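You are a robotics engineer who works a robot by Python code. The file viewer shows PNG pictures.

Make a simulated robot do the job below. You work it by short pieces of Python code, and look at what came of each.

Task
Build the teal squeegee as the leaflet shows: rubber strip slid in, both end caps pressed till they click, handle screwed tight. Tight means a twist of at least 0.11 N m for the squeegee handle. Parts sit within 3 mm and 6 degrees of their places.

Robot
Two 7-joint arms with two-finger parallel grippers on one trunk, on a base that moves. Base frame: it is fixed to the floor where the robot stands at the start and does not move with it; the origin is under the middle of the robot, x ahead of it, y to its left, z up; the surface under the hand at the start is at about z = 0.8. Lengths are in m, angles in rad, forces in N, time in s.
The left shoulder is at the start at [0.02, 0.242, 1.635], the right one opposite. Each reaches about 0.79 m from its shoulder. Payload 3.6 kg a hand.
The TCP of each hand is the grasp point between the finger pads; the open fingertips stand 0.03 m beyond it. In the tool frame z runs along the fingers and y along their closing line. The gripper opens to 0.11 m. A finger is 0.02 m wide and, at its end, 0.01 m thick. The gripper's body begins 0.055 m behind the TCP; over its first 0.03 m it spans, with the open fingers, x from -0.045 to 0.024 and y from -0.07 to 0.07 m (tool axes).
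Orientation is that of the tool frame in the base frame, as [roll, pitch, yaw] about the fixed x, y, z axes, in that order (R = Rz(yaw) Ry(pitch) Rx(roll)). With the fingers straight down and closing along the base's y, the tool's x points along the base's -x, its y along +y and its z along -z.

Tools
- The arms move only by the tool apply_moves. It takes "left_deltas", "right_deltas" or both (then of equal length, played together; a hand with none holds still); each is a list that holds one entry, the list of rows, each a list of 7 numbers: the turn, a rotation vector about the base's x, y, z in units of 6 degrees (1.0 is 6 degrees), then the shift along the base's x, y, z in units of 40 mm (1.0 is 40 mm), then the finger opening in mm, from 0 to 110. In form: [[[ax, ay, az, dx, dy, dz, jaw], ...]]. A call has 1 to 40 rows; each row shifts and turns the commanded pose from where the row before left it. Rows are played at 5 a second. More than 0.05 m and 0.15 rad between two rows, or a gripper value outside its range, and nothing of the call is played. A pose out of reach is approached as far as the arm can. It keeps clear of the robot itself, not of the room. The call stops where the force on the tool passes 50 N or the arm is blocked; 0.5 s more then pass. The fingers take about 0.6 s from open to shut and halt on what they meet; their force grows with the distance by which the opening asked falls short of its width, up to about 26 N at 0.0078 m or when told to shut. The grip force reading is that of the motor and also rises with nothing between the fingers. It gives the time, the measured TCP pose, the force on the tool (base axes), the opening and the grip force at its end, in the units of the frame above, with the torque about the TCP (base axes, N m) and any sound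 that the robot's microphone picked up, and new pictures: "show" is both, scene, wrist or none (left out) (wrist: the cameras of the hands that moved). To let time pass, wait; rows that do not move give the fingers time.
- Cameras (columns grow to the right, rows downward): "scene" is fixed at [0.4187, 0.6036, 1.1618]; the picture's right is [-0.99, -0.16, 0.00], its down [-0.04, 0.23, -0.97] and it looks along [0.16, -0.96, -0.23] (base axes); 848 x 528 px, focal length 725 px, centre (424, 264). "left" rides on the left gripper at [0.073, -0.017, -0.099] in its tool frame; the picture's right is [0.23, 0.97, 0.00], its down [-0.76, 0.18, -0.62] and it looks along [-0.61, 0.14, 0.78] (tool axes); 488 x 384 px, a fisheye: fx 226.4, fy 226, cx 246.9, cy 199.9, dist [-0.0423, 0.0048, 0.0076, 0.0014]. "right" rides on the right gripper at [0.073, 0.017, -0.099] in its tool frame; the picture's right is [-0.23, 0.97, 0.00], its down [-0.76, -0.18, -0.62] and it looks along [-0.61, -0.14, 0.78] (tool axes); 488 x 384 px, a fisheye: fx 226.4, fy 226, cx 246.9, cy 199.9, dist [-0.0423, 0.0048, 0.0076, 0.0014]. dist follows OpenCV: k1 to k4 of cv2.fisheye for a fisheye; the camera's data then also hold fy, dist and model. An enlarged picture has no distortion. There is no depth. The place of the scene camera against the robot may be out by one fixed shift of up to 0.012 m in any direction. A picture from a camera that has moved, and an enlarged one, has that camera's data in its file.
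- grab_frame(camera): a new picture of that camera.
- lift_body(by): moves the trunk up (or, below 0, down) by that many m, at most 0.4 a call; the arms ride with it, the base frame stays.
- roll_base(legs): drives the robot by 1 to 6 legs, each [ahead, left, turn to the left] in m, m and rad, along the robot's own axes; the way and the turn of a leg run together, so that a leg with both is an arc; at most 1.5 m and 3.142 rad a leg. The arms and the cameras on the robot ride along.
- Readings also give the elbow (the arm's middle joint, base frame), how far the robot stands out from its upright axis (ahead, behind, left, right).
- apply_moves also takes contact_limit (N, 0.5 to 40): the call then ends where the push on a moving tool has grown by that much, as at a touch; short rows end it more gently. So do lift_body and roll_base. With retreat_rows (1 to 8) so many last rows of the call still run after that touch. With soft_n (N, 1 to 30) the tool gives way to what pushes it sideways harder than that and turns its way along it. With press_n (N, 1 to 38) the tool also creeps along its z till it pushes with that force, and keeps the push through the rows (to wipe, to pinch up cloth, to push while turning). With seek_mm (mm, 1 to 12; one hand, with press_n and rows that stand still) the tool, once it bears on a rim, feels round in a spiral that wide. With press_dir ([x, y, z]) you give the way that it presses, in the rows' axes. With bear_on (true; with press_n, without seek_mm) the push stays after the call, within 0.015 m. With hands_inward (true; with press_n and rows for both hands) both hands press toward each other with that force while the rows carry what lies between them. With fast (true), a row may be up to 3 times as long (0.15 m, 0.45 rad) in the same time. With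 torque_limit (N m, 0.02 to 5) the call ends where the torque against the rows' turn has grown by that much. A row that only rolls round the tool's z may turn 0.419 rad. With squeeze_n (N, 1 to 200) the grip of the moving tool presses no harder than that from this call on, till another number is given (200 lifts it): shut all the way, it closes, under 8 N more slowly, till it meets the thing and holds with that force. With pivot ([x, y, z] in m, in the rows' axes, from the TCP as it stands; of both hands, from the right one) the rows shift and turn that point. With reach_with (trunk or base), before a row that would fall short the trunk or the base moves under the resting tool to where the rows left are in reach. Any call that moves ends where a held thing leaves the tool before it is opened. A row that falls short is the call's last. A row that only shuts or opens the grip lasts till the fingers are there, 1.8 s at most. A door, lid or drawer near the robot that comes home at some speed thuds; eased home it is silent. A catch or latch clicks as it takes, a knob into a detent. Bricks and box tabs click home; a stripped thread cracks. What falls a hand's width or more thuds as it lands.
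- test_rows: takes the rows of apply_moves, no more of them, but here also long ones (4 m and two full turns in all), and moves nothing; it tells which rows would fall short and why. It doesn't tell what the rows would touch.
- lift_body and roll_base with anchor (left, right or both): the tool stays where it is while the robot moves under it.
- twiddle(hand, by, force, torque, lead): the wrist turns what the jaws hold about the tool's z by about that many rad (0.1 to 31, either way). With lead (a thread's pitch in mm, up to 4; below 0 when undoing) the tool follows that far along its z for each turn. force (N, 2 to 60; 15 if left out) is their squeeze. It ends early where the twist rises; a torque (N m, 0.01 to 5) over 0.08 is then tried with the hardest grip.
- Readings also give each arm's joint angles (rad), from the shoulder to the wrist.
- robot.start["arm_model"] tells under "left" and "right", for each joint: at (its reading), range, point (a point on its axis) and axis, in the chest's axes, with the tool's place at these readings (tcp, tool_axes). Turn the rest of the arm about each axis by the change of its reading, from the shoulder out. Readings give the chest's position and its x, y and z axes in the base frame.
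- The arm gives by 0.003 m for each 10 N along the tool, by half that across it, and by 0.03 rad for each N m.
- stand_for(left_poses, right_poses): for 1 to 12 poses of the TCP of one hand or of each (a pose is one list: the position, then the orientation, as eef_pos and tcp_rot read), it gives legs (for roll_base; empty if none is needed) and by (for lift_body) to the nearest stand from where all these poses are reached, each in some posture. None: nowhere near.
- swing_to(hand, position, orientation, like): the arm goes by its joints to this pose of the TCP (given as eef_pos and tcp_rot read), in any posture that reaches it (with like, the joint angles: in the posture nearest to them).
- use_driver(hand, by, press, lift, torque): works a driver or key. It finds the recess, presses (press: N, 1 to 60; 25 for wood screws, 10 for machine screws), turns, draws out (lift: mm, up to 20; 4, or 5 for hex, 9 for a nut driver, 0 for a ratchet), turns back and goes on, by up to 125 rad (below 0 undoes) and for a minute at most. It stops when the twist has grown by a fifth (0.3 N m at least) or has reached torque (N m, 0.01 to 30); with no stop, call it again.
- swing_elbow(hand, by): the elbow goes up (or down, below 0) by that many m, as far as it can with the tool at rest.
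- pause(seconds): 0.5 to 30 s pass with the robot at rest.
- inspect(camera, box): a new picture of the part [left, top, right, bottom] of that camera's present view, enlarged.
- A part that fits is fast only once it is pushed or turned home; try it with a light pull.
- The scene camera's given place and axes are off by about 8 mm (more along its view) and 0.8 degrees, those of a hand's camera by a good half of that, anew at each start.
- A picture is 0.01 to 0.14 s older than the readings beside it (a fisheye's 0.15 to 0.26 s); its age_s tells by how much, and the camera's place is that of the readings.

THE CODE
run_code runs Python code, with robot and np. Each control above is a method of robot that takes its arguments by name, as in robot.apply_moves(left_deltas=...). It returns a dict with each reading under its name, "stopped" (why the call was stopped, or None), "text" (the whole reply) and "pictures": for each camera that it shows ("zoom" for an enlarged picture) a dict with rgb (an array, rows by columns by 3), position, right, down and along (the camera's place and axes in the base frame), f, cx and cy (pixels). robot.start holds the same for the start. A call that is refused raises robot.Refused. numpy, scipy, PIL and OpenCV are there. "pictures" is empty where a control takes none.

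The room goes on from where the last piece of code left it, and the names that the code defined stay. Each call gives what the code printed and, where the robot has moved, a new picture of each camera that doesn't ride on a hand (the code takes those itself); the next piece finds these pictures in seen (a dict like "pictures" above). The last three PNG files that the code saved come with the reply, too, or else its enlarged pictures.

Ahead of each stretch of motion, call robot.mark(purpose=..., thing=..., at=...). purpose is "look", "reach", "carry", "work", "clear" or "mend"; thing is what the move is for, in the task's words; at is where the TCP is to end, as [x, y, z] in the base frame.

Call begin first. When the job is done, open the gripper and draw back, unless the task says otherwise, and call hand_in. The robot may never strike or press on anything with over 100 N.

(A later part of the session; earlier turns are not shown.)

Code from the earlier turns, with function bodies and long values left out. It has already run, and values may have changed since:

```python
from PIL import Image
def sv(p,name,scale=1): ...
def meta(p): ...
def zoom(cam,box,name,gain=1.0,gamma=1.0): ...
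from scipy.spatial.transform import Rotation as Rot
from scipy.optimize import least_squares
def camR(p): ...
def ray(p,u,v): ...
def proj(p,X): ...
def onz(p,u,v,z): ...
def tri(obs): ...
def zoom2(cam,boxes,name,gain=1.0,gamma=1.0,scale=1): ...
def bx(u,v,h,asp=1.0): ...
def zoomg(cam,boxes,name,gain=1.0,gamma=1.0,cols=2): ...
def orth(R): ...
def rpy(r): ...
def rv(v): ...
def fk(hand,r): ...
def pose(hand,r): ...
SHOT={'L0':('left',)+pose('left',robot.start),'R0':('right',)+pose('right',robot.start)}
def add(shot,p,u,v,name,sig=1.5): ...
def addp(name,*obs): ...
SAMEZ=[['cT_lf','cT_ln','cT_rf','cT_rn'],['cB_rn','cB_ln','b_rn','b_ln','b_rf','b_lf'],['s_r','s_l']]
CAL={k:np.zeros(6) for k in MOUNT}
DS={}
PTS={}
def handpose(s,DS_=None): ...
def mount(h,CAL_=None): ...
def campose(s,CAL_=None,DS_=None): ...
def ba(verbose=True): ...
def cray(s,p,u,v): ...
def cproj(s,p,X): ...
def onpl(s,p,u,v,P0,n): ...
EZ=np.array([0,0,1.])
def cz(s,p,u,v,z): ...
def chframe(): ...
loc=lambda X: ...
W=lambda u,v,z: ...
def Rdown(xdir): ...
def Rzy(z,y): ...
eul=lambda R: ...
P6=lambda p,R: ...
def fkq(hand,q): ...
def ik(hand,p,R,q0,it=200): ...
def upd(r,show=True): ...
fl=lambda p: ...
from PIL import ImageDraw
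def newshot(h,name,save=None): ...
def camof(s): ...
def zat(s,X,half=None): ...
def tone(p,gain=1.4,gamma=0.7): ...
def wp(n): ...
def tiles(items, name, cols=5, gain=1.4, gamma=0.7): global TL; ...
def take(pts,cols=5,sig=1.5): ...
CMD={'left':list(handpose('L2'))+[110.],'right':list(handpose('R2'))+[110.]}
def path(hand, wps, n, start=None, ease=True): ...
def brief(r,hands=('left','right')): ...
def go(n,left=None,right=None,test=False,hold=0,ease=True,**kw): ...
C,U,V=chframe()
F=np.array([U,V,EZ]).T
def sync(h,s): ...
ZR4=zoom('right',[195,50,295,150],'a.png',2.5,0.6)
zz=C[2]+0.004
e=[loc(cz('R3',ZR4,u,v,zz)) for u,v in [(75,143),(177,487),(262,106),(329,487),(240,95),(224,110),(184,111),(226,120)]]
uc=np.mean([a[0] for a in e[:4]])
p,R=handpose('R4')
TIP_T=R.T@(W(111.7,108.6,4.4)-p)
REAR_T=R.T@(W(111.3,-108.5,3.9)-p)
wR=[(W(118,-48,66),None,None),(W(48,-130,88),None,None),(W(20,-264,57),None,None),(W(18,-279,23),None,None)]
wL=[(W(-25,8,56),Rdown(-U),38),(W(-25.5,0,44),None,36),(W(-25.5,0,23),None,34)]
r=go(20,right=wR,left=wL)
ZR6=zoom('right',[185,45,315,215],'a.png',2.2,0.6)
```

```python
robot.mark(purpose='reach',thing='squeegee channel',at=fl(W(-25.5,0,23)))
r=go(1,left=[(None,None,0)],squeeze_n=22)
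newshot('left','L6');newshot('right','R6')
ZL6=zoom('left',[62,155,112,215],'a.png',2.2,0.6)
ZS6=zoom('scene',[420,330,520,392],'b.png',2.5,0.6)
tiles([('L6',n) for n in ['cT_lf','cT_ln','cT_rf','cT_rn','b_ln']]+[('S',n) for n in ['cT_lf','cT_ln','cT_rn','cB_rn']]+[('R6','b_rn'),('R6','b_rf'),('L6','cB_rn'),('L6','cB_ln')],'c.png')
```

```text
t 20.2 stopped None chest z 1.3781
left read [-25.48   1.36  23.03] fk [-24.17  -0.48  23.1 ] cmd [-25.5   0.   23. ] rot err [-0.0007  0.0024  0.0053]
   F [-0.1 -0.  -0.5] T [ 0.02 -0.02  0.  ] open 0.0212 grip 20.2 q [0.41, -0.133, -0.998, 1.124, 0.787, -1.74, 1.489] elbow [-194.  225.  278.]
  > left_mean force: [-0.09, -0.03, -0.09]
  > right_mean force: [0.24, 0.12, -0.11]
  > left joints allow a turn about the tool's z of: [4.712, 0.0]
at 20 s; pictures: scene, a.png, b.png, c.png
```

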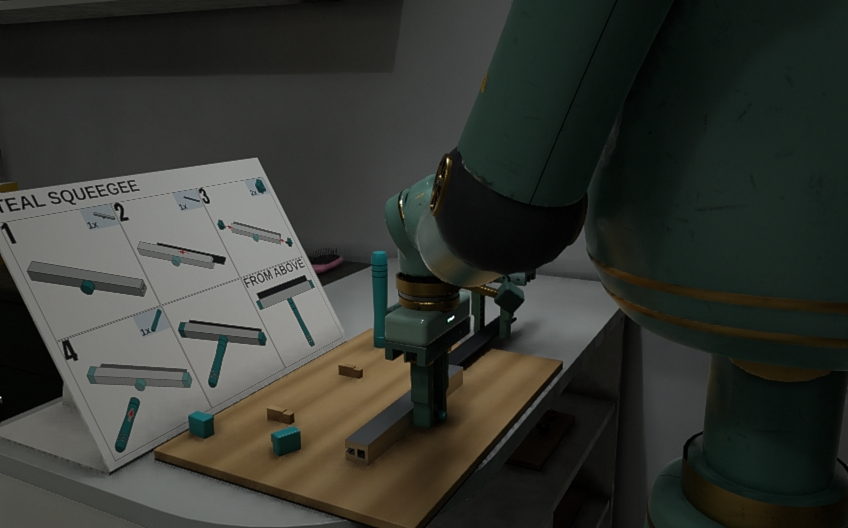

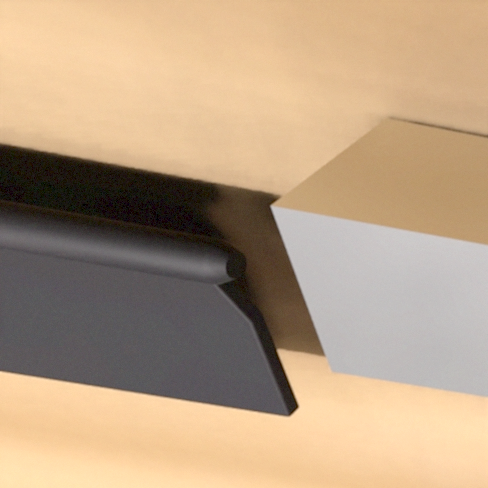

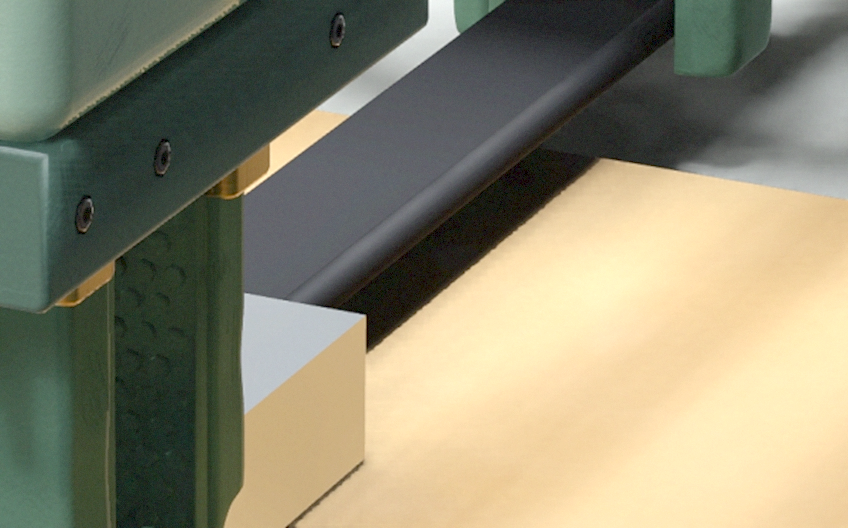

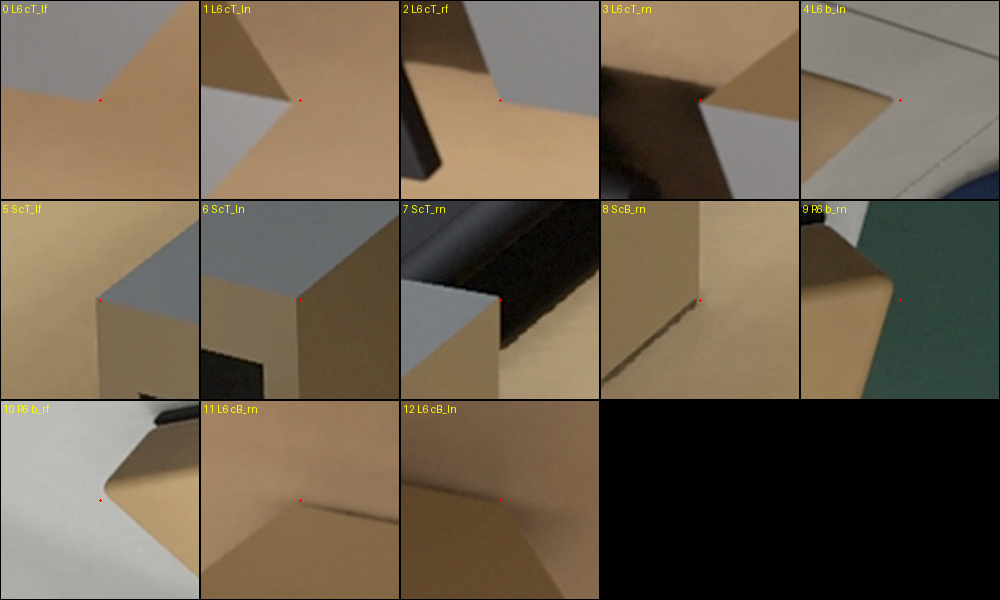

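```python
take([(95,102),(293,102),(500,102),(698,103),(895,99),(895,282),(102,488),(298,504),(497,502)],sig=2.5)
ba(False)
p,R=handpose('R6');print('tip by hand',loc(p+R@TIP_T),'rear',loc(p+R@REAR_T))
def fitpose(pts,lines,p0,R0_,prior=None):
    # pts: (shot,pic,u,v,model mm); lines: (shot,pic,u,v,A mm,B mm,radius mm)
    def f(x):
        R=rv(x[3:])@R0_;p=p0+x[:3];res=[]
        for s,pic,u,v,m in pts:
            o,d=cray(s,pic,u,v);res+=list(1000*np.cross(p+R@np.array(m)/1000-o,d))
        for s,pic,u,v,A,B,rad in lines:
            o,d=cray(s,pic,u,v);A=p+R@np.array(A)/1000;B=p+R@np.array(B)/1000;n=np.cross(d,B-A);n/=np.linalg.norm(n);e=1000*np.dot(A-o,n)
            res.append(abs(e)-rad if rad else e)
        if prior is not None: res+=list(x*np.array(prior))
        return np.array(res)
    sol=least_squares(f,np.zeros(6),x_scale=0.001);print('fit rms',round(np.sqrt(np.mean(sol.fun**2)),3),'max',round(np.abs(sol.fun).max(),3))
    return p0+sol.x[:3],rv(sol.x[3:])@R0_
pts=[('L6',ZL6,233,266,(0,108.5,0)),('L6',ZL6,290,415,(27,108.5,1)),('L6',ZL6,299,407,(27,108.5,-1)),('L6',ZL6,251,320,(9,108.5,1)),
     ('R6',ZR6,225,99,(0,-108.5,0)),('R6',ZR6,94,137,(27,-108.5,0)),('R6',ZR6,180,111,(9,-108.5,-1))]
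lines=[('L6',ZL6,0,371,(27,0,1),(27,1,1),0),('S',ZS6,246,190,(27,0,1),(27,1,1),0),('S',ZS6,470,26,(27,0,1),(27,1,1),0),('S',ZS6,600,92,(0,0,0),(0,1,0),3)]
ps,Rs=fitpose(pts,lines,W(5.75,-234,0),F)
print('tip',loc(ps+Rs@[0,.1085,0]),'rear',loc(ps+Rs@[0,-.1085,0]),'rot',F.T@Rot.from_matrix(Rs@F.T).as_rotvec())
```

```text
rms 0.44029081028748146
tip by hand [   5.34 -125.19    1.99] rear [   5.15 -342.29    1.71]
fit rms 0.156 max 0.584
tip [   5.94 -125.46    1.41] rear [   5.82 -342.46    2.62] rot [-0.0055  0.0123 -0.0006]
at 20 s; pictures: none, as the robot has not moved
```

```python
def rel(h,du=0,dv=0,dz=0): return CMD[h][0]+F@np.array([du,dv,dz])/1000
robot.mark(purpose='work',thing='rubber strip',at=fl(W(18,-135,21.5)))
Rn=rv(0.003*U)@CMD['right'][1]
r=go(8,right=[(rel('right',-0.1,8,-1.7),Rn,0),(rel('right',-0.1,36,-1.7),Rn,0)],ease=False,contact_limit=4)
newshot('left','L7');newshot('right','R7')
ZL7=zoom('left',[62,155,112,215],'a.png',2.2,0.6)
ZR7=zoom('right',[185,45,315,215],'b.png',2.2,0.6)
```

```text
t 21.9 stopped stopped in row 6 (right hand): the force on the tool changed by as much as was asked; the commanded pose now lies on the row's line, as far along as the tool got chest z 1.3781
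right read [  17.44 -261.83   20.23] fk [  18.32 -262.54   21.61] cmd [  17.9 -243.    21.3] rot err [-0.0015 -0.0022 -0.0054]
   F [ 0.6 -0.6  0.1] T [-0.02 -0.01  0.  ] open 0.0289 grip 17.7 q [0.108, 0.257, -0.08, 1.454, 0.84, -1.829, -0.939] elbow [-273. -270.  256.]
  > right joints allow a turn about the tool's z of: [1.745, -2.269]
  > stopped in row 6 (right hand): the force on the tool changed by as much as was asked; the commanded pose now lies on the row's line, as far along as the tool got
at 22 s; pictures: scene, a.png, b.png
```

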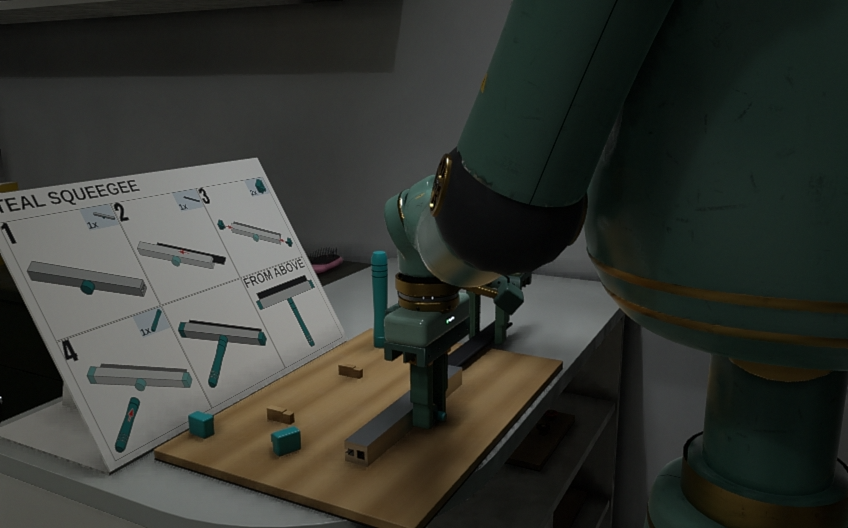

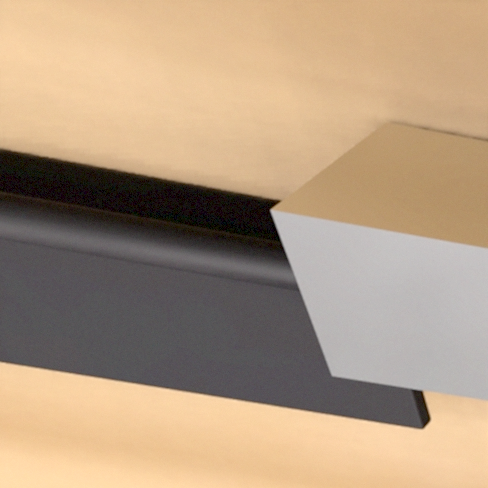

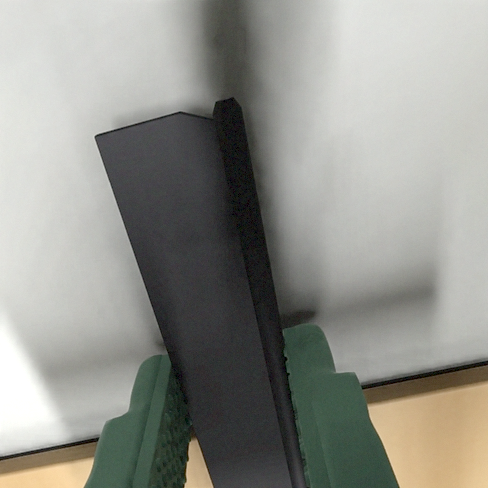

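```python
ZS7=zoom('scene',[420,330,520,392],'b.png',2.5,0.6)
ZL7b=zoom('left',[78,180,112,222],'a.png',2.6,0.6)
tiles([('L7',n) for n in ['cT_lf','cT_ln','cT_rf','cT_rn','b_ln']]+[('S',n) for n in ['cT_lf','cT_ln','cT_rn','cB_rn']]+[('R7','b_rn'),('R7','b_rf'),('L7','cB_rn'),('L7','cB_ln')],'c.png')
```

```text
at 22 s; pictures: b.png, a.png, c.png
```

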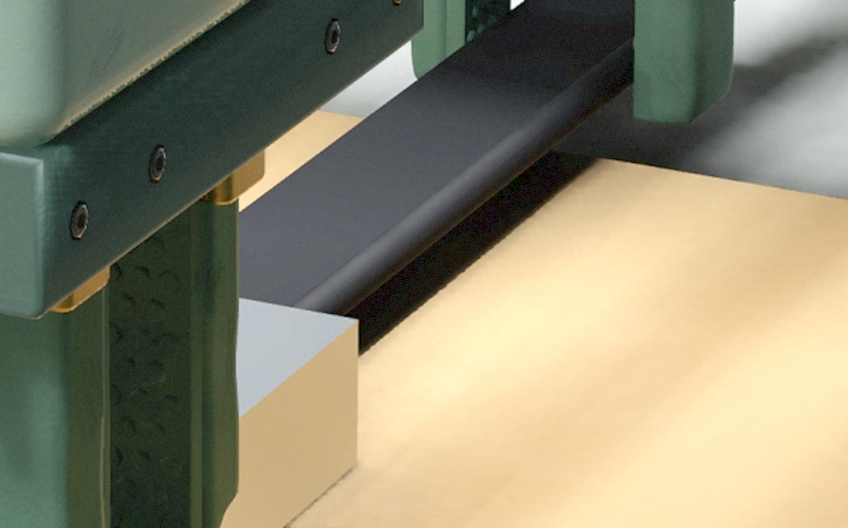

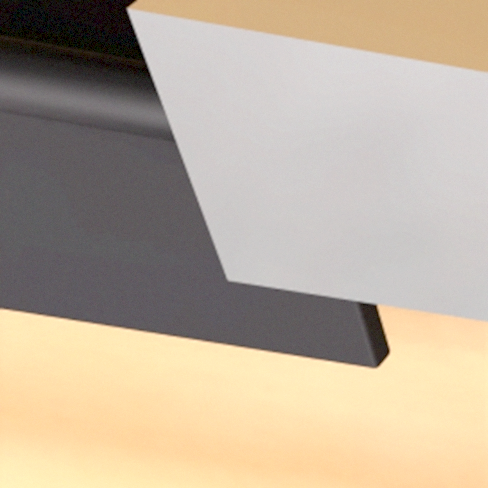

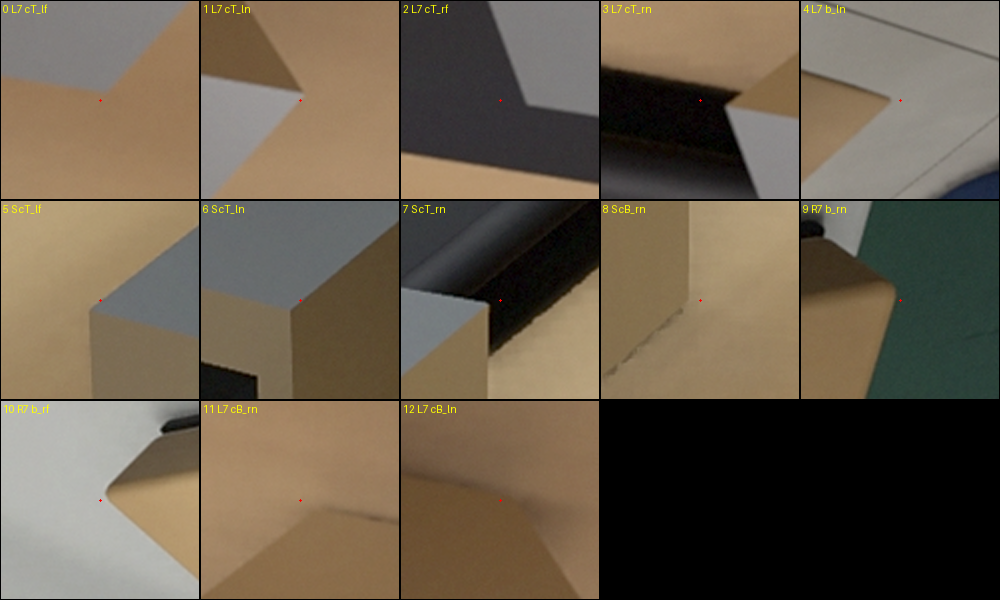

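```python
def tp(u,v,m,cols=5):
    i=int(v//200)*cols+int(u//200);s,n,p,q=TL[i];return (s,p,q[0]+(u%200-100)/2,q[1]+(v%200-100)/2,m)
take([(892,99),(899,286),(103,492)],sig=2.5)
def addt(u,v,n,cols=5,sig=1.5):
    s,p,a,b,_=tp(u,v,None,cols);add(s,p,a,b,n,sig)
for u,v,n in [(108,92,'c7_lf'),(305,93,'c7_ln'),(527,106,'c7_rf'),(724,106,'c7_rn'),(89,310,'c7_lf'),(290,310,'c7_ln'),(489,303,'c7_rn')]: addt(u,v,n)
SAMEZ[0]+=['c7_rf']
ba(False);print({n:loc(PTS[n]) for n in PTS if n.startswith('c7')})
p,R=handpose('R7');print('tcp',loc(p),'tip by hand',loc(p+R@TIP_T),'rear',loc(p+R@REAR_T))
pts=[('L7',ZL7b,377,368,(27,108.5,1)),('L7',ZL7b,390,353,(27,108.5,-1)),
     ('R7',ZR7,225,99,(0,-108.5,0)),('R7',ZR7,94,137,(27,-108.5,0)),('R7',ZR7,180,111,(9,-108.5,-1))]
lines=[('L7',ZL7,0,361,(27,0,1),(27,1,1),0),('S',ZS7,250,204,(27,0,1),(27,1,1),0),('S',ZS7,400,88,(27,0,1),(27,1,1),0),('S',ZS7,600,109,(0,0,0),(0,1,0),3)]
ps,Rs=fitpose(pts,lines,W(5.75,-216,0),F)
print('tip',loc(ps+Rs@[0,.1085,0]),'rear',loc(ps+Rs@[0,-.1085,0]),'rot',F.T@Rot.from_matrix(Rs@F.T).as_rotvec())
brief(r)
```

```text
rms 0.4318709198578239
{'c7_lf': array([ 13.26, 111.28,  10.22]), 'c7_ln': array([-12.72, 111.17,  10.23]), 'c7_rf': array([  13.93, -108.64,   10.49]), 'c7_rn': array([ -12.23, -108.87,   10.43])}
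tcp [  17.87 -262.09   21.46] tip by hand [   5.86 -107.51   -1.41] rear [   4.85 -324.61   -1.  ]
fit rms 0.085 max 0.183
tip [   7.03 -107.75   -2.51] rear [   5.53 -324.73   -0.63] rot [-0.0087 -0.0225 -0.0068]
t 21.9 stopped stopped in row 6 (right hand): the force on the tool changed by as much as was asked; the commanded pose now lies on the row's line, as far along as the tool got chest z 1.3781
left read [-24.11   0.78  21.73] fk [-23.88   1.13  22.04] cmd [-25.5   0.   23. ] rot err [0.0007 0.002  0.0053]
   F [-0.1  1.   0.4] T [0.05 0.03 0.03] open 0.0212 grip 19.9 q [0.41, -0.131, -0.998, 1.122, 0.785, -1.738, 1.487] elbow [-194.  225.  278.]
right read [  17.44 -261.83   20.23] fk [  18.32 -262.54   21.61] cmd [  17.9 -243.    21.3] rot err [-0.0015 -0.0022 -0.0054]
   F [ 0.6 -0.6  0.1] T [-0.02 -0.01  0.  ] open 0.0289 grip 17.7 q [0.108, 0.257, -0.08, 1.454, 0.84, -1.829, -0.939] elbow [-273. -270.  256.]
  > right joints allow a turn about the tool's z of: [1.745, -2.269]
  > stopped in row 6 (right hand): the force on the tool changed by as much as was asked; the commanded pose now lies on the row's line, as far along as the tool got
at 22 s; pictures: none, as the robot has not moved
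```

```python
CMD['right'][0]=W(17.9,-262,21.3)
r=go(2,right=[(rel('right',0.2,-0.3,1.4),None,0)],ease=False)
newshot('left','L8');newshot('right','R8');SHOT['L8']=SHOT['L7'];DS['L8']=DS['L7']
ZL8=zoom('left',[78,180,112,222],'a.png',2.6,0.6)
p,R=handpose('R8');print('tcp',loc(p),'tip by hand',loc(p+R@TIP_T),'rear',loc(p+R@REAR_T), DS['R7'])
```

```text
t 22.7 stopped None chest z 1.3781
right read [  18.43 -262.86   21.83] fk [  18.96 -262.96   22.47] cmd [  18.1 -262.3   22.7] rot err [0.0053 0.0034 0.0015]
   F [-0.8  0.6 -1. ] T [-0.02 -0.02  0.03] open 0.0289 grip 17.9 q [0.113, 0.258, -0.077, 1.45, 0.852, -1.838, -0.946] elbow [-267. -269.  258.]
  > right joints allow a turn about the tool's z of: [1.745, -2.269]
tcp [  18.78 -262.95   22.3 ] tip by hand [   5.54 -108.31    0.54] rear [   6.1  -325.41   -0.51] [ 0.0003  0.0003  0.0004  0.      0.     -0.0002]
at 23 s; pictures: scene, a.png
```

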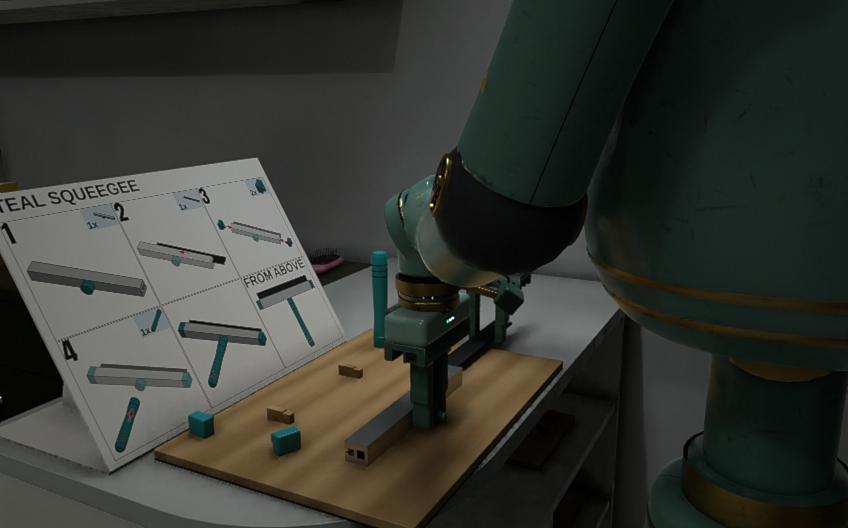

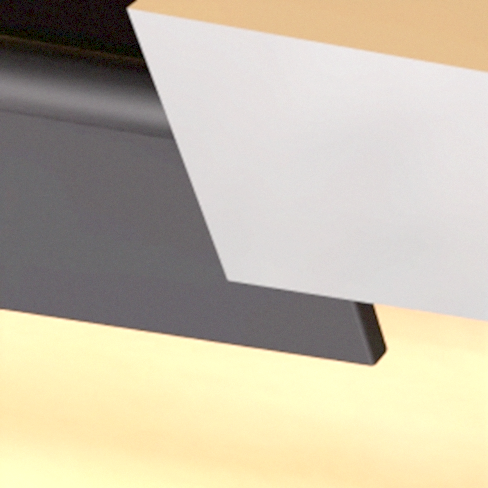

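```python
newshot('left','L8')
brief(r,['left'])
ZS8=zoom('scene',[420,330,520,392],'b.png',2.5,0.6)
ZR8=zoom('right',[185,45,315,215],'a.png',2.2,0.6)
tiles([('L8',n) for n in ['cT_lf','cT_ln','cT_rf','cT_rn','b_ln']]+[('S',n) for n in ['cT_lf','cT_ln','cT_rn','cB_rn']]+[('R8','b_rn'),('R8','b_rf'),('L8','cB_rn'),('L8','cB_ln')],'c.png')
```

```text
t 22.7 stopped None chest z 1.3781
left read [-24.2    0.75  21.73] fk [-23.72   0.57  22.56] cmd [-25.5   0.   23. ] rot err [-0.      0.0015  0.005 ]
   F [-0.6  0.1  0.3] T [0.13 0.01 0.05] open 0.0212 grip 20.0 q [0.41, -0.131, -0.998, 1.124, 0.785, -1.738, 1.487] elbow [-194.  225.  278.]
  > right joints allow a turn about the tool's z of: [1.745, -2.269]
at 23 s; pictures: b.png, a.png, c.png
```

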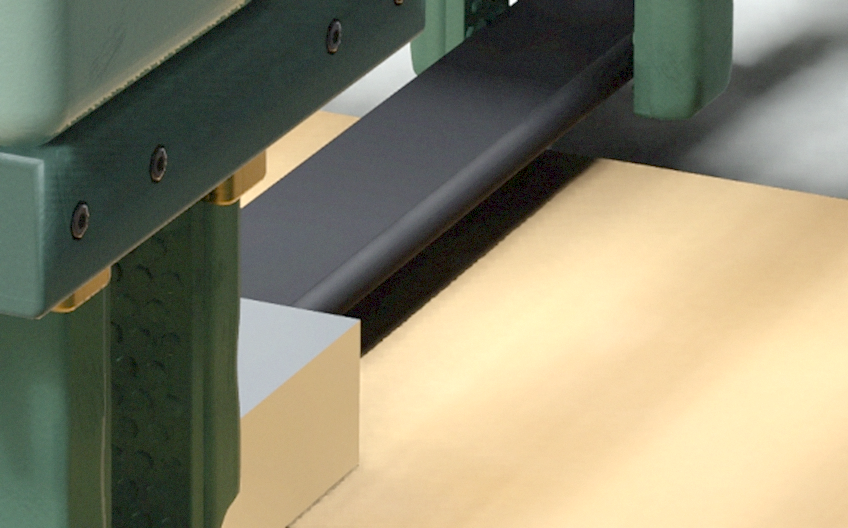

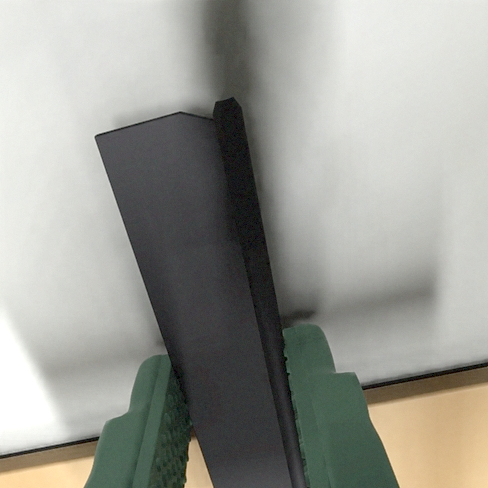

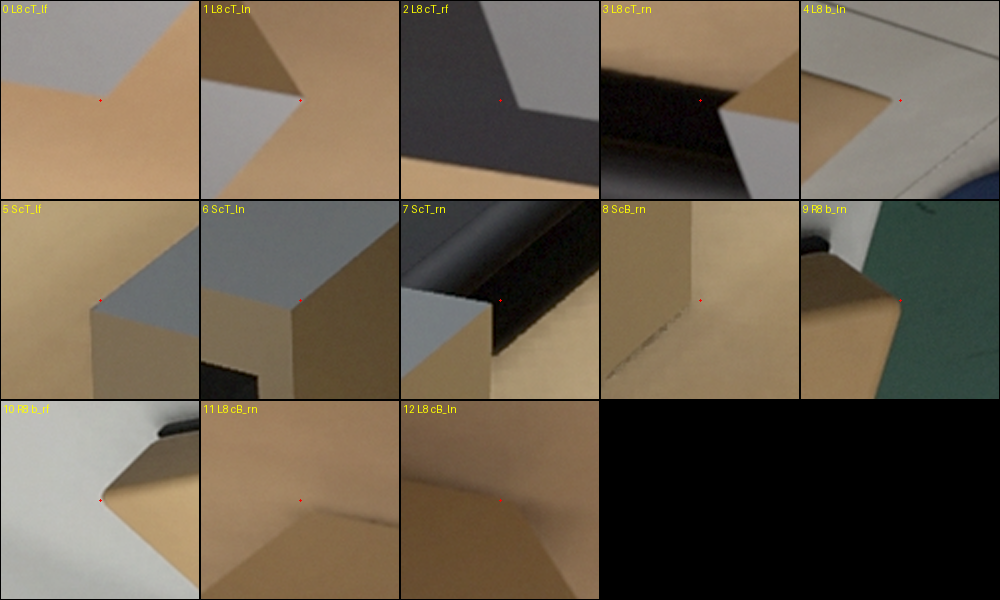

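```python
take([(893,99),(903,301),(100,497)],sig=2.5)
for u,v,n in [(107,97,'c8_lf'),(304,97,'c8_ln'),(519,108,'c8_rf'),(718,109,'c8_rn'),(90,310,'c8_lf'),(291,310,'c8_ln'),(492,304,'c8_rn')]: addt(u,v,n)
SAMEZ[0]=['cT_lf','cT_ln','cT_rf','cT_rn']+[a+b for a in('c7_','c8_') for b in('lf','ln','rf','rn')]
ba(False);print({n:loc(PTS[n]) for n in PTS if n.startswith('c8')})
p,R=handpose('R8');print('tcp',loc(p),'tip by hand',loc(p+R@TIP_T),'rear',loc(p+R@REAR_T))
def overlay(s,pic,segs,name,gain=2.4,gamma=0.6,sc=2):
    im=Image.fromarray(tone(pic,gain,gamma));im=im.resize((im.width*sc,im.height*sc),Image.BICUBIC);d=ImageDraw.Draw(im)
    for A,B,col in segs:
        a=cproj(s,pic,A)*sc;b=cproj(s,pic,B)*sc;d.line([tuple(a),tuple(b)],fill=col,width=1)
    im.save(name)
E=(PTS['c8_rf']+PTS['c8_rn'])/2-0.011*EZ
Q=lambda u,v,z:E+F@np.array([u,v,z])/1000
def rect(u0,u1,z0,z1,v,col,Q): 
    c=[Q(u0,v,z0),Q(u1,v,z0),Q(u1,v,z1),Q(u0,v,z1)];return [(c[i],c[(i+1)%4],col) for i in range(4)]
segs=rect(-13,13,-11,11,0,'lime',Q)+rect(2.25,9.25,-3.5,3.5,0,'lime',Q)+[(Q(32.85,1,1),Q(32.85,-100,1),'red'),(Q(32.85,1,1),Q(14.75,1,1),'red'),(Q(5.75-2.05,0,-2.15),Q(5.75-2.05,-100,-2.15),'red'),(Q(5.75+2.05,0,2.15),Q(5.75+2.05,-100,2.15),'red')]
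overlay('L8',ZL8,segs,'a.png');overlay('S',ZS8,segs,'b.png',3,0.5)
print('corner at z=1',loc(cz('L8',ZL8,373,366,E[2]+0.001))-loc(E))
```

```text
rms 0.4169170947789429
{'c8_lf': array([ 13.14, 111.35,  10.34]), 'c8_ln': array([-12.86, 111.23,  10.33]), 'c8_rf': array([  13.79, -108.95,   10.37]), 'c8_rn': array([ -12.42, -108.98,   10.37])}
tcp [  18.89 -262.94   22.26] tip by hand [   5.64 -108.3     0.49] rear [   6.23 -325.4    -0.56]
corner at z=1 [31.75  1.48  1.  ]
at 23 s; pictures: a.png, b.png
```

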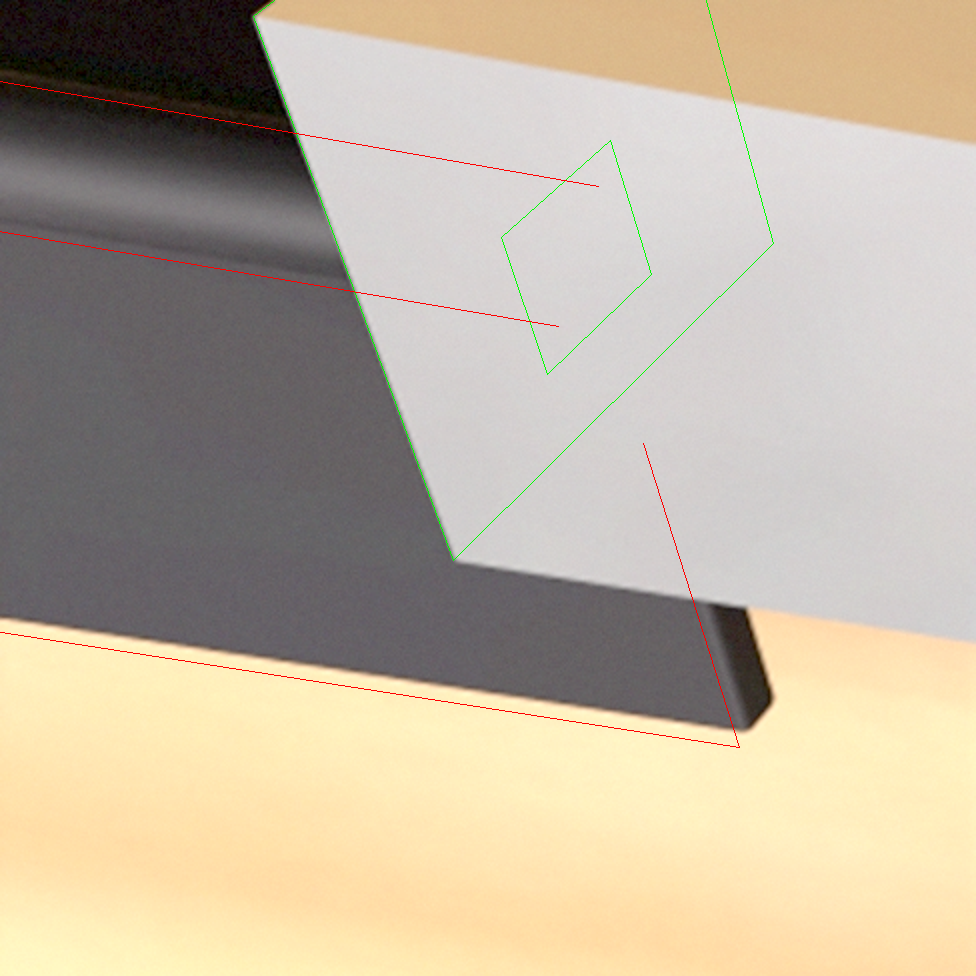

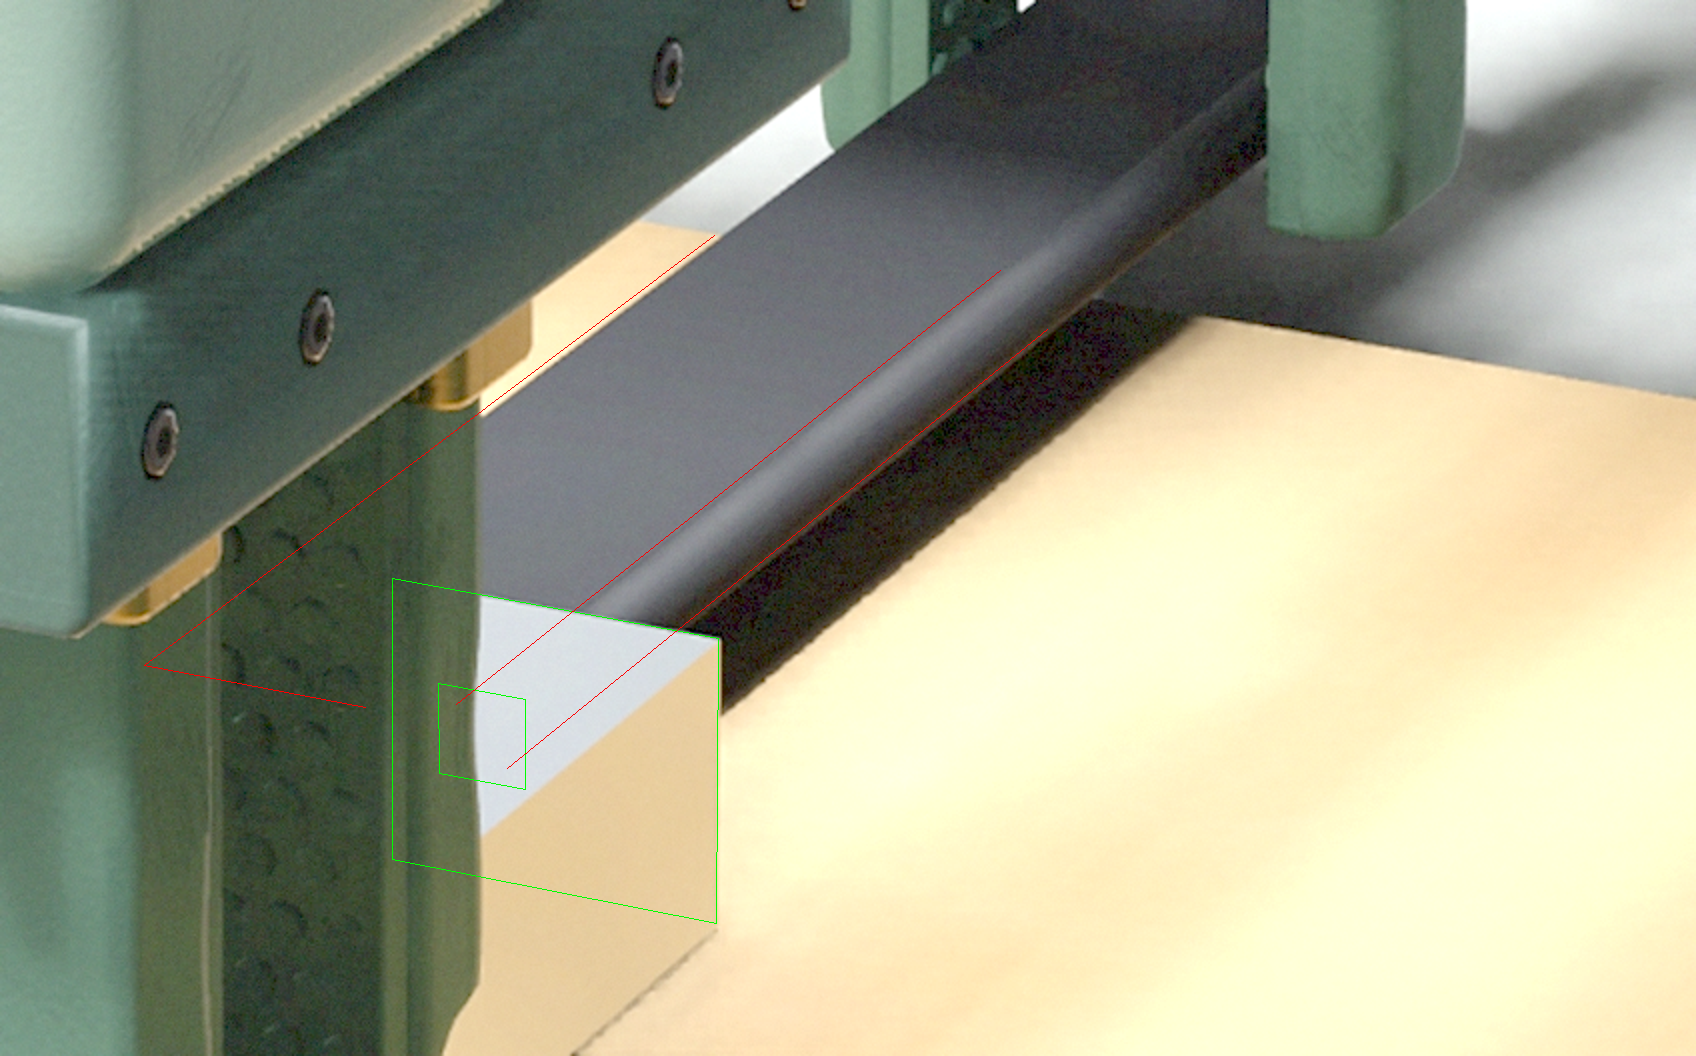

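```python
robot.mark(purpose='mend',thing='rubber strip',at=fl(rel('right',0.3,-2.5,0)))
r=go(2,right=[(rel('right',0.3,-2.5,0),None,0)],ease=False)
newshot('left','L9');newshot('right','R9')
ZL9=zoom('left',[78,180,112,222],'a.png',2.6,0.6)
ZS9=zoom('scene',[420,330,520,392],'b.png',2.5,0.6)
p,R=handpose('R9');print('tcp',loc(p),'tip by hand',loc(p+R@TIP_T),'rear',loc(p+R@REAR_T));brief(r,['left'])
```

```text
t 23.4 stopped None chest z 1.3781
right read [  16.81 -264.27   22.93] fk [  18.67 -265.75   22.75] cmd [  18.4 -264.8   22.7] rot err [0.0049 0.0034 0.0008]
   F [ 0.1 -0.1 -0.3] T [-0.03 -0.   -0.03] open 0.0289 grip 18.0 q [0.112, 0.262, -0.073, 1.45, 0.855, -1.838, -0.949] elbow [-265. -271.  258.]
  > right joints allow a turn about the tool's z of: [1.745, -2.269]
tcp [  17.94 -265.41   22.7 ] tip by hand [   4.81 -110.75    0.98] rear [   5.2  -327.85   -0.13]
t 23.4 stopped None chest z 1.3781
left read [-24.17   0.66  21.73] fk [-23.88   1.08  22.01] cmd [-25.5   0.   23. ] rot err [0.0008 0.0021 0.0053]
   F [ 1.3 -0.9 -0.1] T [0.08 0.03 0.02] open 0.0212 grip 20.7 q [0.41, -0.131, -0.998, 1.122, 0.785, -1.738, 1.487] elbow [-194.  225.  278.]
  > right joints allow a turn about the tool's z of: [1.745, -2.269]
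at 23 s; pictures: scene, a.png, b.png
```

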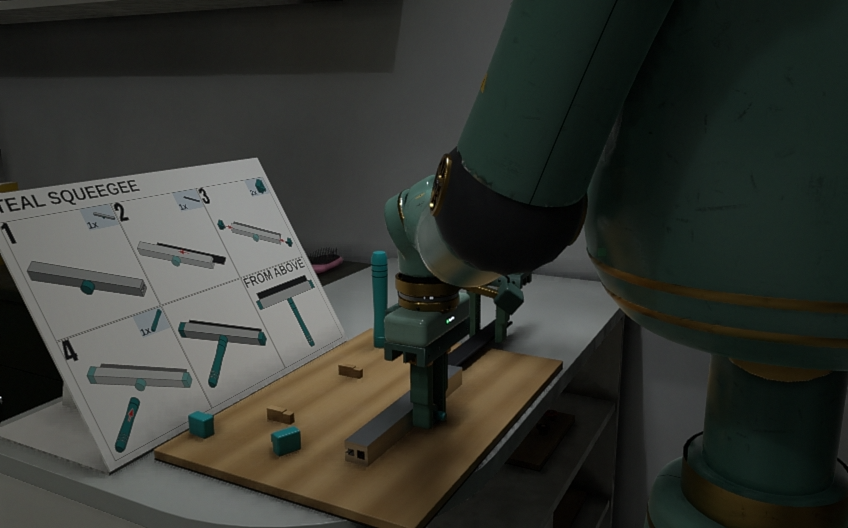

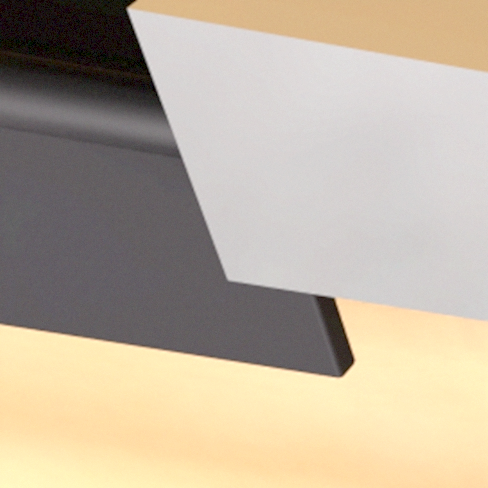

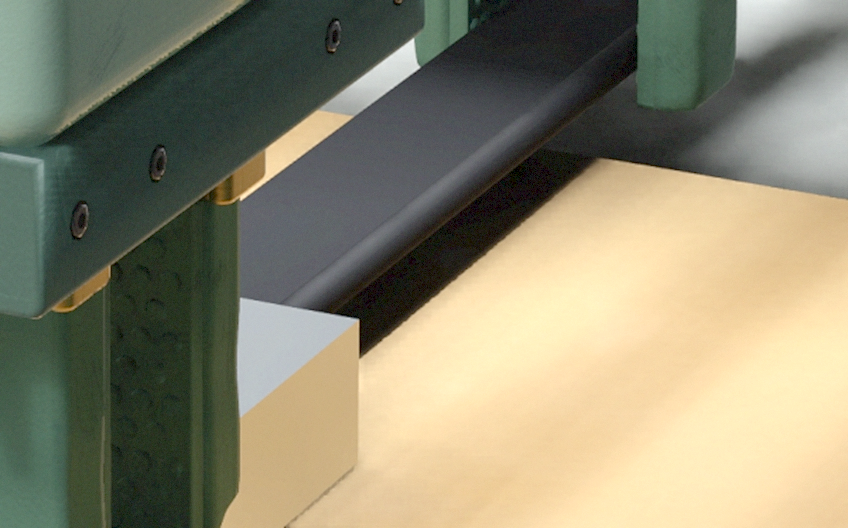

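```python
robot.mark(purpose='work',thing='rubber strip',at=fl(W(18,-135,22)))
r=go(10,right=[(rel('right',0,2,-0.3),None,0),(rel('right',0,16,-0.3),None,0)],ease=False,contact_limit=3)
newshot('left','L10');newshot('right','R10')
ZL10=zoom('left',[78,180,112,222],'a.png',2.6,0.6)
ZL10b=zoom('left',[60,150,170,240],'b.png',2.6,0.6)
p,R=handpose('R10');print('tcp',loc(p),'tip by hand',loc(p+R@TIP_T),'rear',loc(p+R@REAR_T));brief(r,['left'])
```

```text
t 25.8 stopped None chest z 1.3781
right read [  18.24 -249.58   21.43] fk [  18.14 -249.19   22.38] cmd [  18.4 -248.8   22.4] rot err [0.0051 0.0035 0.0009]
   F [-0.3  0.8 -0.9] T [-0.05  0.02  0.  ] open 0.0289 grip 17.9 q [0.11, 0.237, -0.094, 1.463, 0.836, -1.847, -0.918] elbow [-270. -265.  254.]
  > right joints allow a turn about the tool's z of: [1.571, -2.443]
tcp [  17.9  -249.5    22.53] tip by hand [  4.75 -94.86   0.77] rear [   5.16 -311.95   -0.27]
t 25.8 stopped None chest z 1.3781
left read [-24.2    0.75  21.73] fk [-23.7    0.55  22.57] cmd [-25.5   0.   23. ] rot err [-0.0001  0.0015  0.005 ]
   F [-0.6 -0.3  0.1] T [0.03 0.02 0.02] open 0.0212 grip 20.5 q [0.41, -0.131, -0.998, 1.124, 0.785, -1.738, 1.487] elbow [-195.  226.  277.]
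  > right joints allow a turn about the tool's z of: [1.571, -2.443]
at 26 s; pictures: scene, a.png, b.png
```

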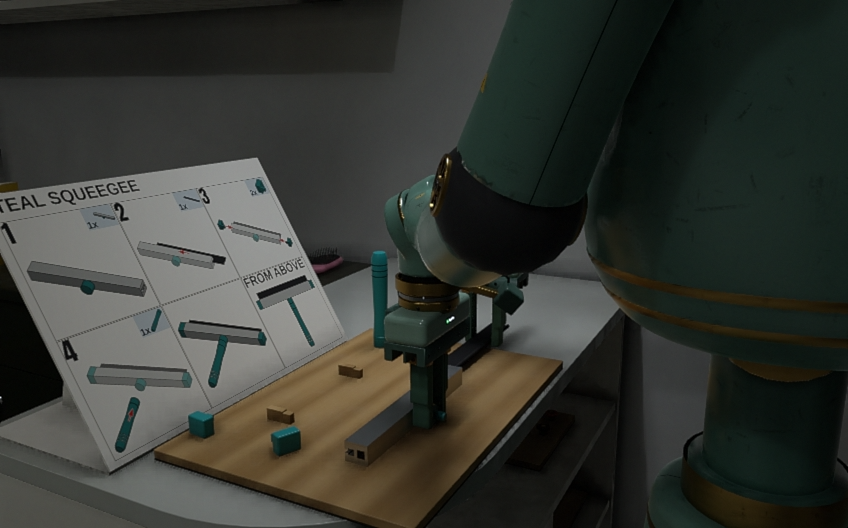

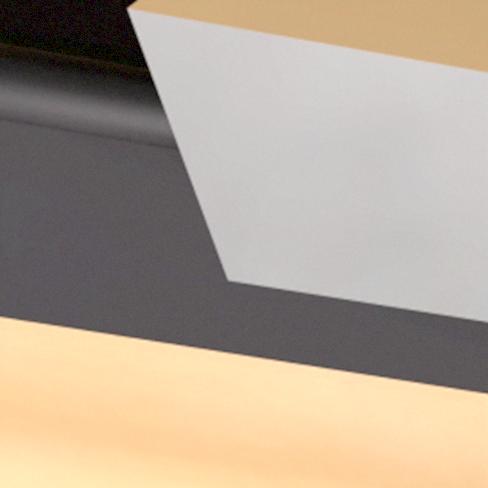

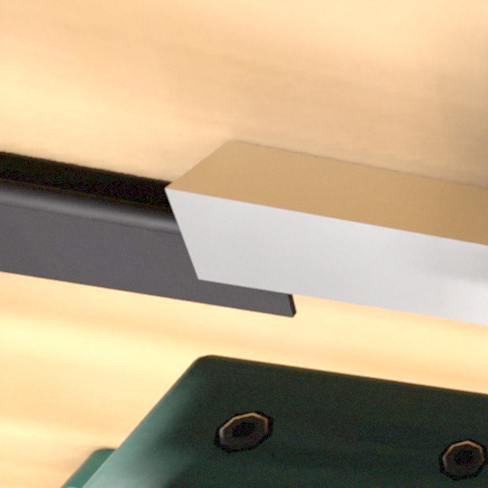

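```python
r=go(12,right=[(rel('right',0.0,114,-0.2),None,0)],ease=False,contact_limit=8)
newshot('left','L11','l.png');newshot('right','R11','r.png')
p,R=handpose('R11');print('tcp',loc(p),'tip by hand',loc(p+R@TIP_T),'rear',loc(p+R@REAR_T));brief(r,['left'])
```

```text
t 30.9 stopped None chest z 1.3781
right read [  17.31 -135.48   22.33] fk [  17.47 -134.65   22.59] cmd [  18.4 -134.8   22.2] rot err [0.0024 0.0044 0.0007]
   F [ 0.2  1.5 -1.3] T [-0.11 -0.05 -0.04] open 0.0289 grip 18.1 q [0.131, 0.054, -0.246, 1.466, 0.686, -1.885, -0.726] elbow [-261. -203.  246.]
  > right joints allow a turn about the tool's z of: [0.524, -2.618]
tcp [  17.68 -135.26   22.87] tip by hand [ 4.48 19.33  0.73] rear [   4.95 -197.77    0.24]
t 30.9 stopped None chest z 1.3781
left read [-24.24   0.84  21.73] fk [-23.71   0.71  22.55] cmd [-25.5   0.   23. ] rot err [-0.0001  0.0016  0.005 ]
   F [-0.6 -0.1  1.7] T [-0.05  0.    0.05] open 0.0212 grip 20.0 q [0.41, -0.131, -0.998, 1.124, 0.785, -1.738, 1.487] elbow [-195.  226.  277.]
  > right joints allow a turn about the tool's z of: [0.524, -2.618]
at 31 s; pictures: scene, l.png, r.png
```

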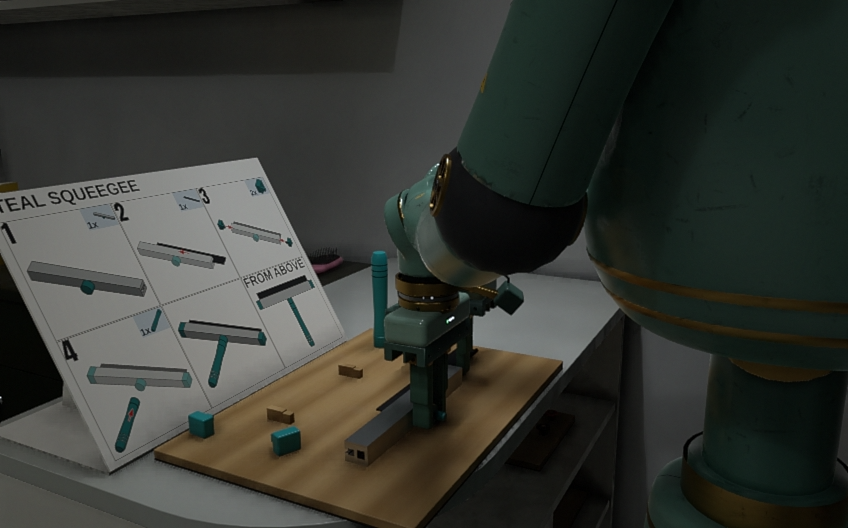

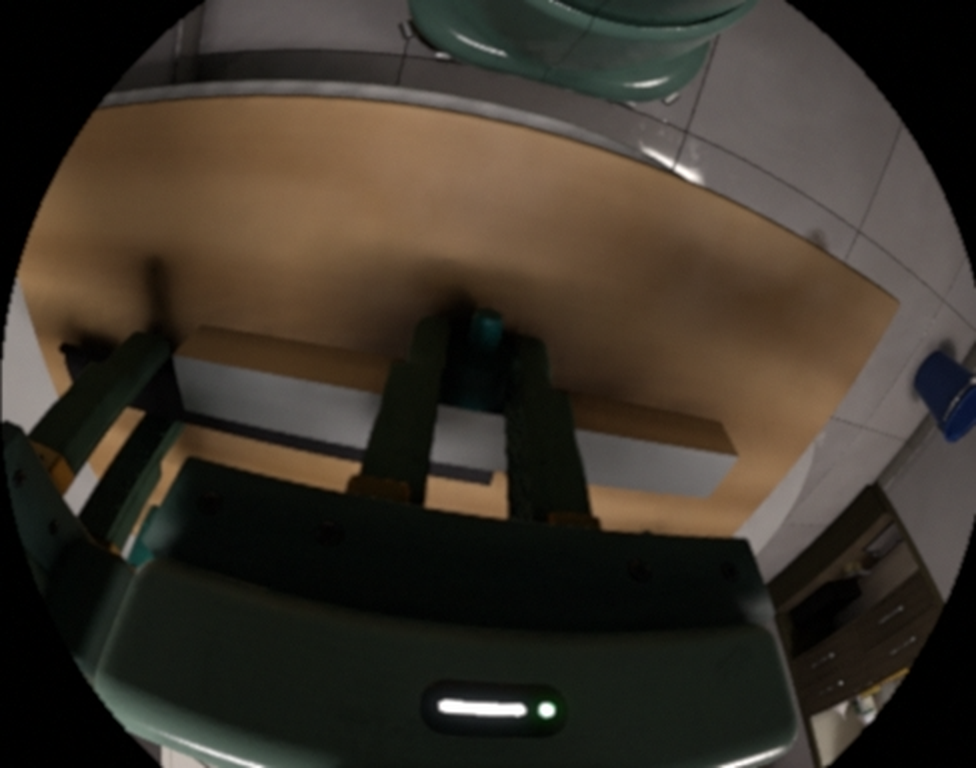

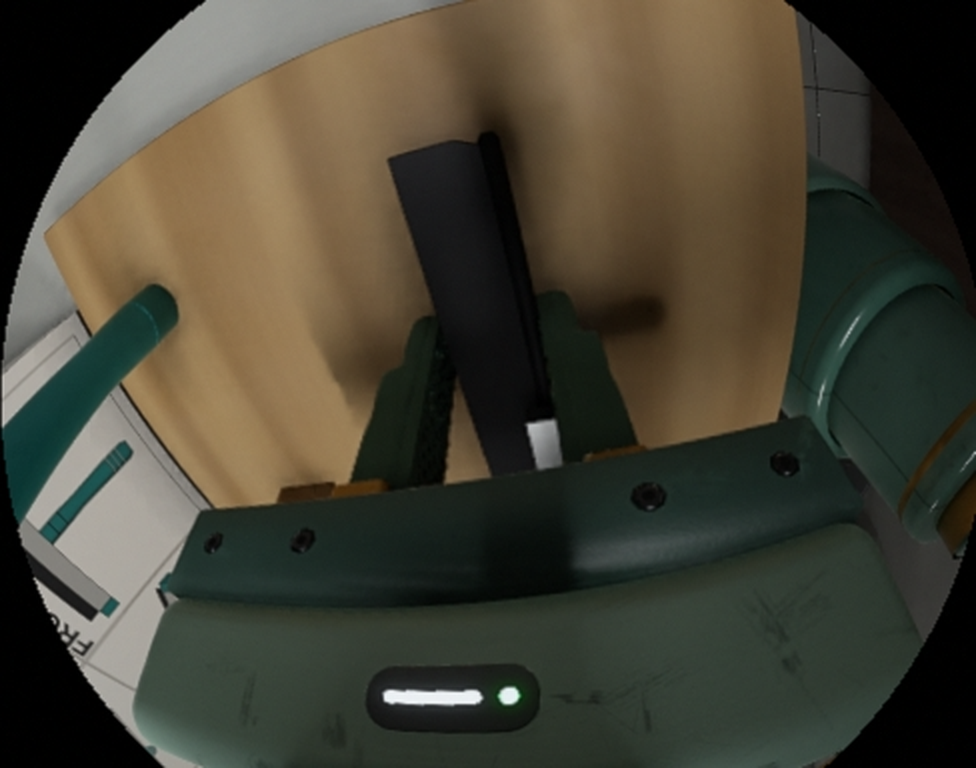

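```python
w1=[(W(18.2,-208,23),None,38),(W(26,-215,23),None,38),(W(46.5,-214,23),None,38)]
go(14,right=w1+[(W(46.5,-117.2,23),None,38)],test=True)
rows,e=path('right',w1,7,start=[CMD['right'][0],CMD['right'][1],38])
r=upd(robot.apply_moves(right_deltas=[[[0,0,0,0,0,0,38]]+rows]),False);CMD['right']=e;brief(r,['right'])
newshot('right','R12','r.png')
```

```text
every row is in reach
t 33.1 stopped None chest z 1.3781
right read [  45.84 -212.8    23.63] fk [  45.7  -214.76   22.77] cmd [  46.5 -214.    23. ] rot err [ 0.0048 -0.0003 -0.0002]
   F [-0.   0.1 -0.4] T [-0.01 -0.01 -0.03] open 0.0381 grip 0.0 q [0.206, 0.185, -0.164, 1.368, 0.794, -1.834, -0.869] elbow [-237. -248.  260.]
  > right joints allow a turn about the tool's z of: [1.396, -2.443]
at 33 s; pictures: scene, r.png
```

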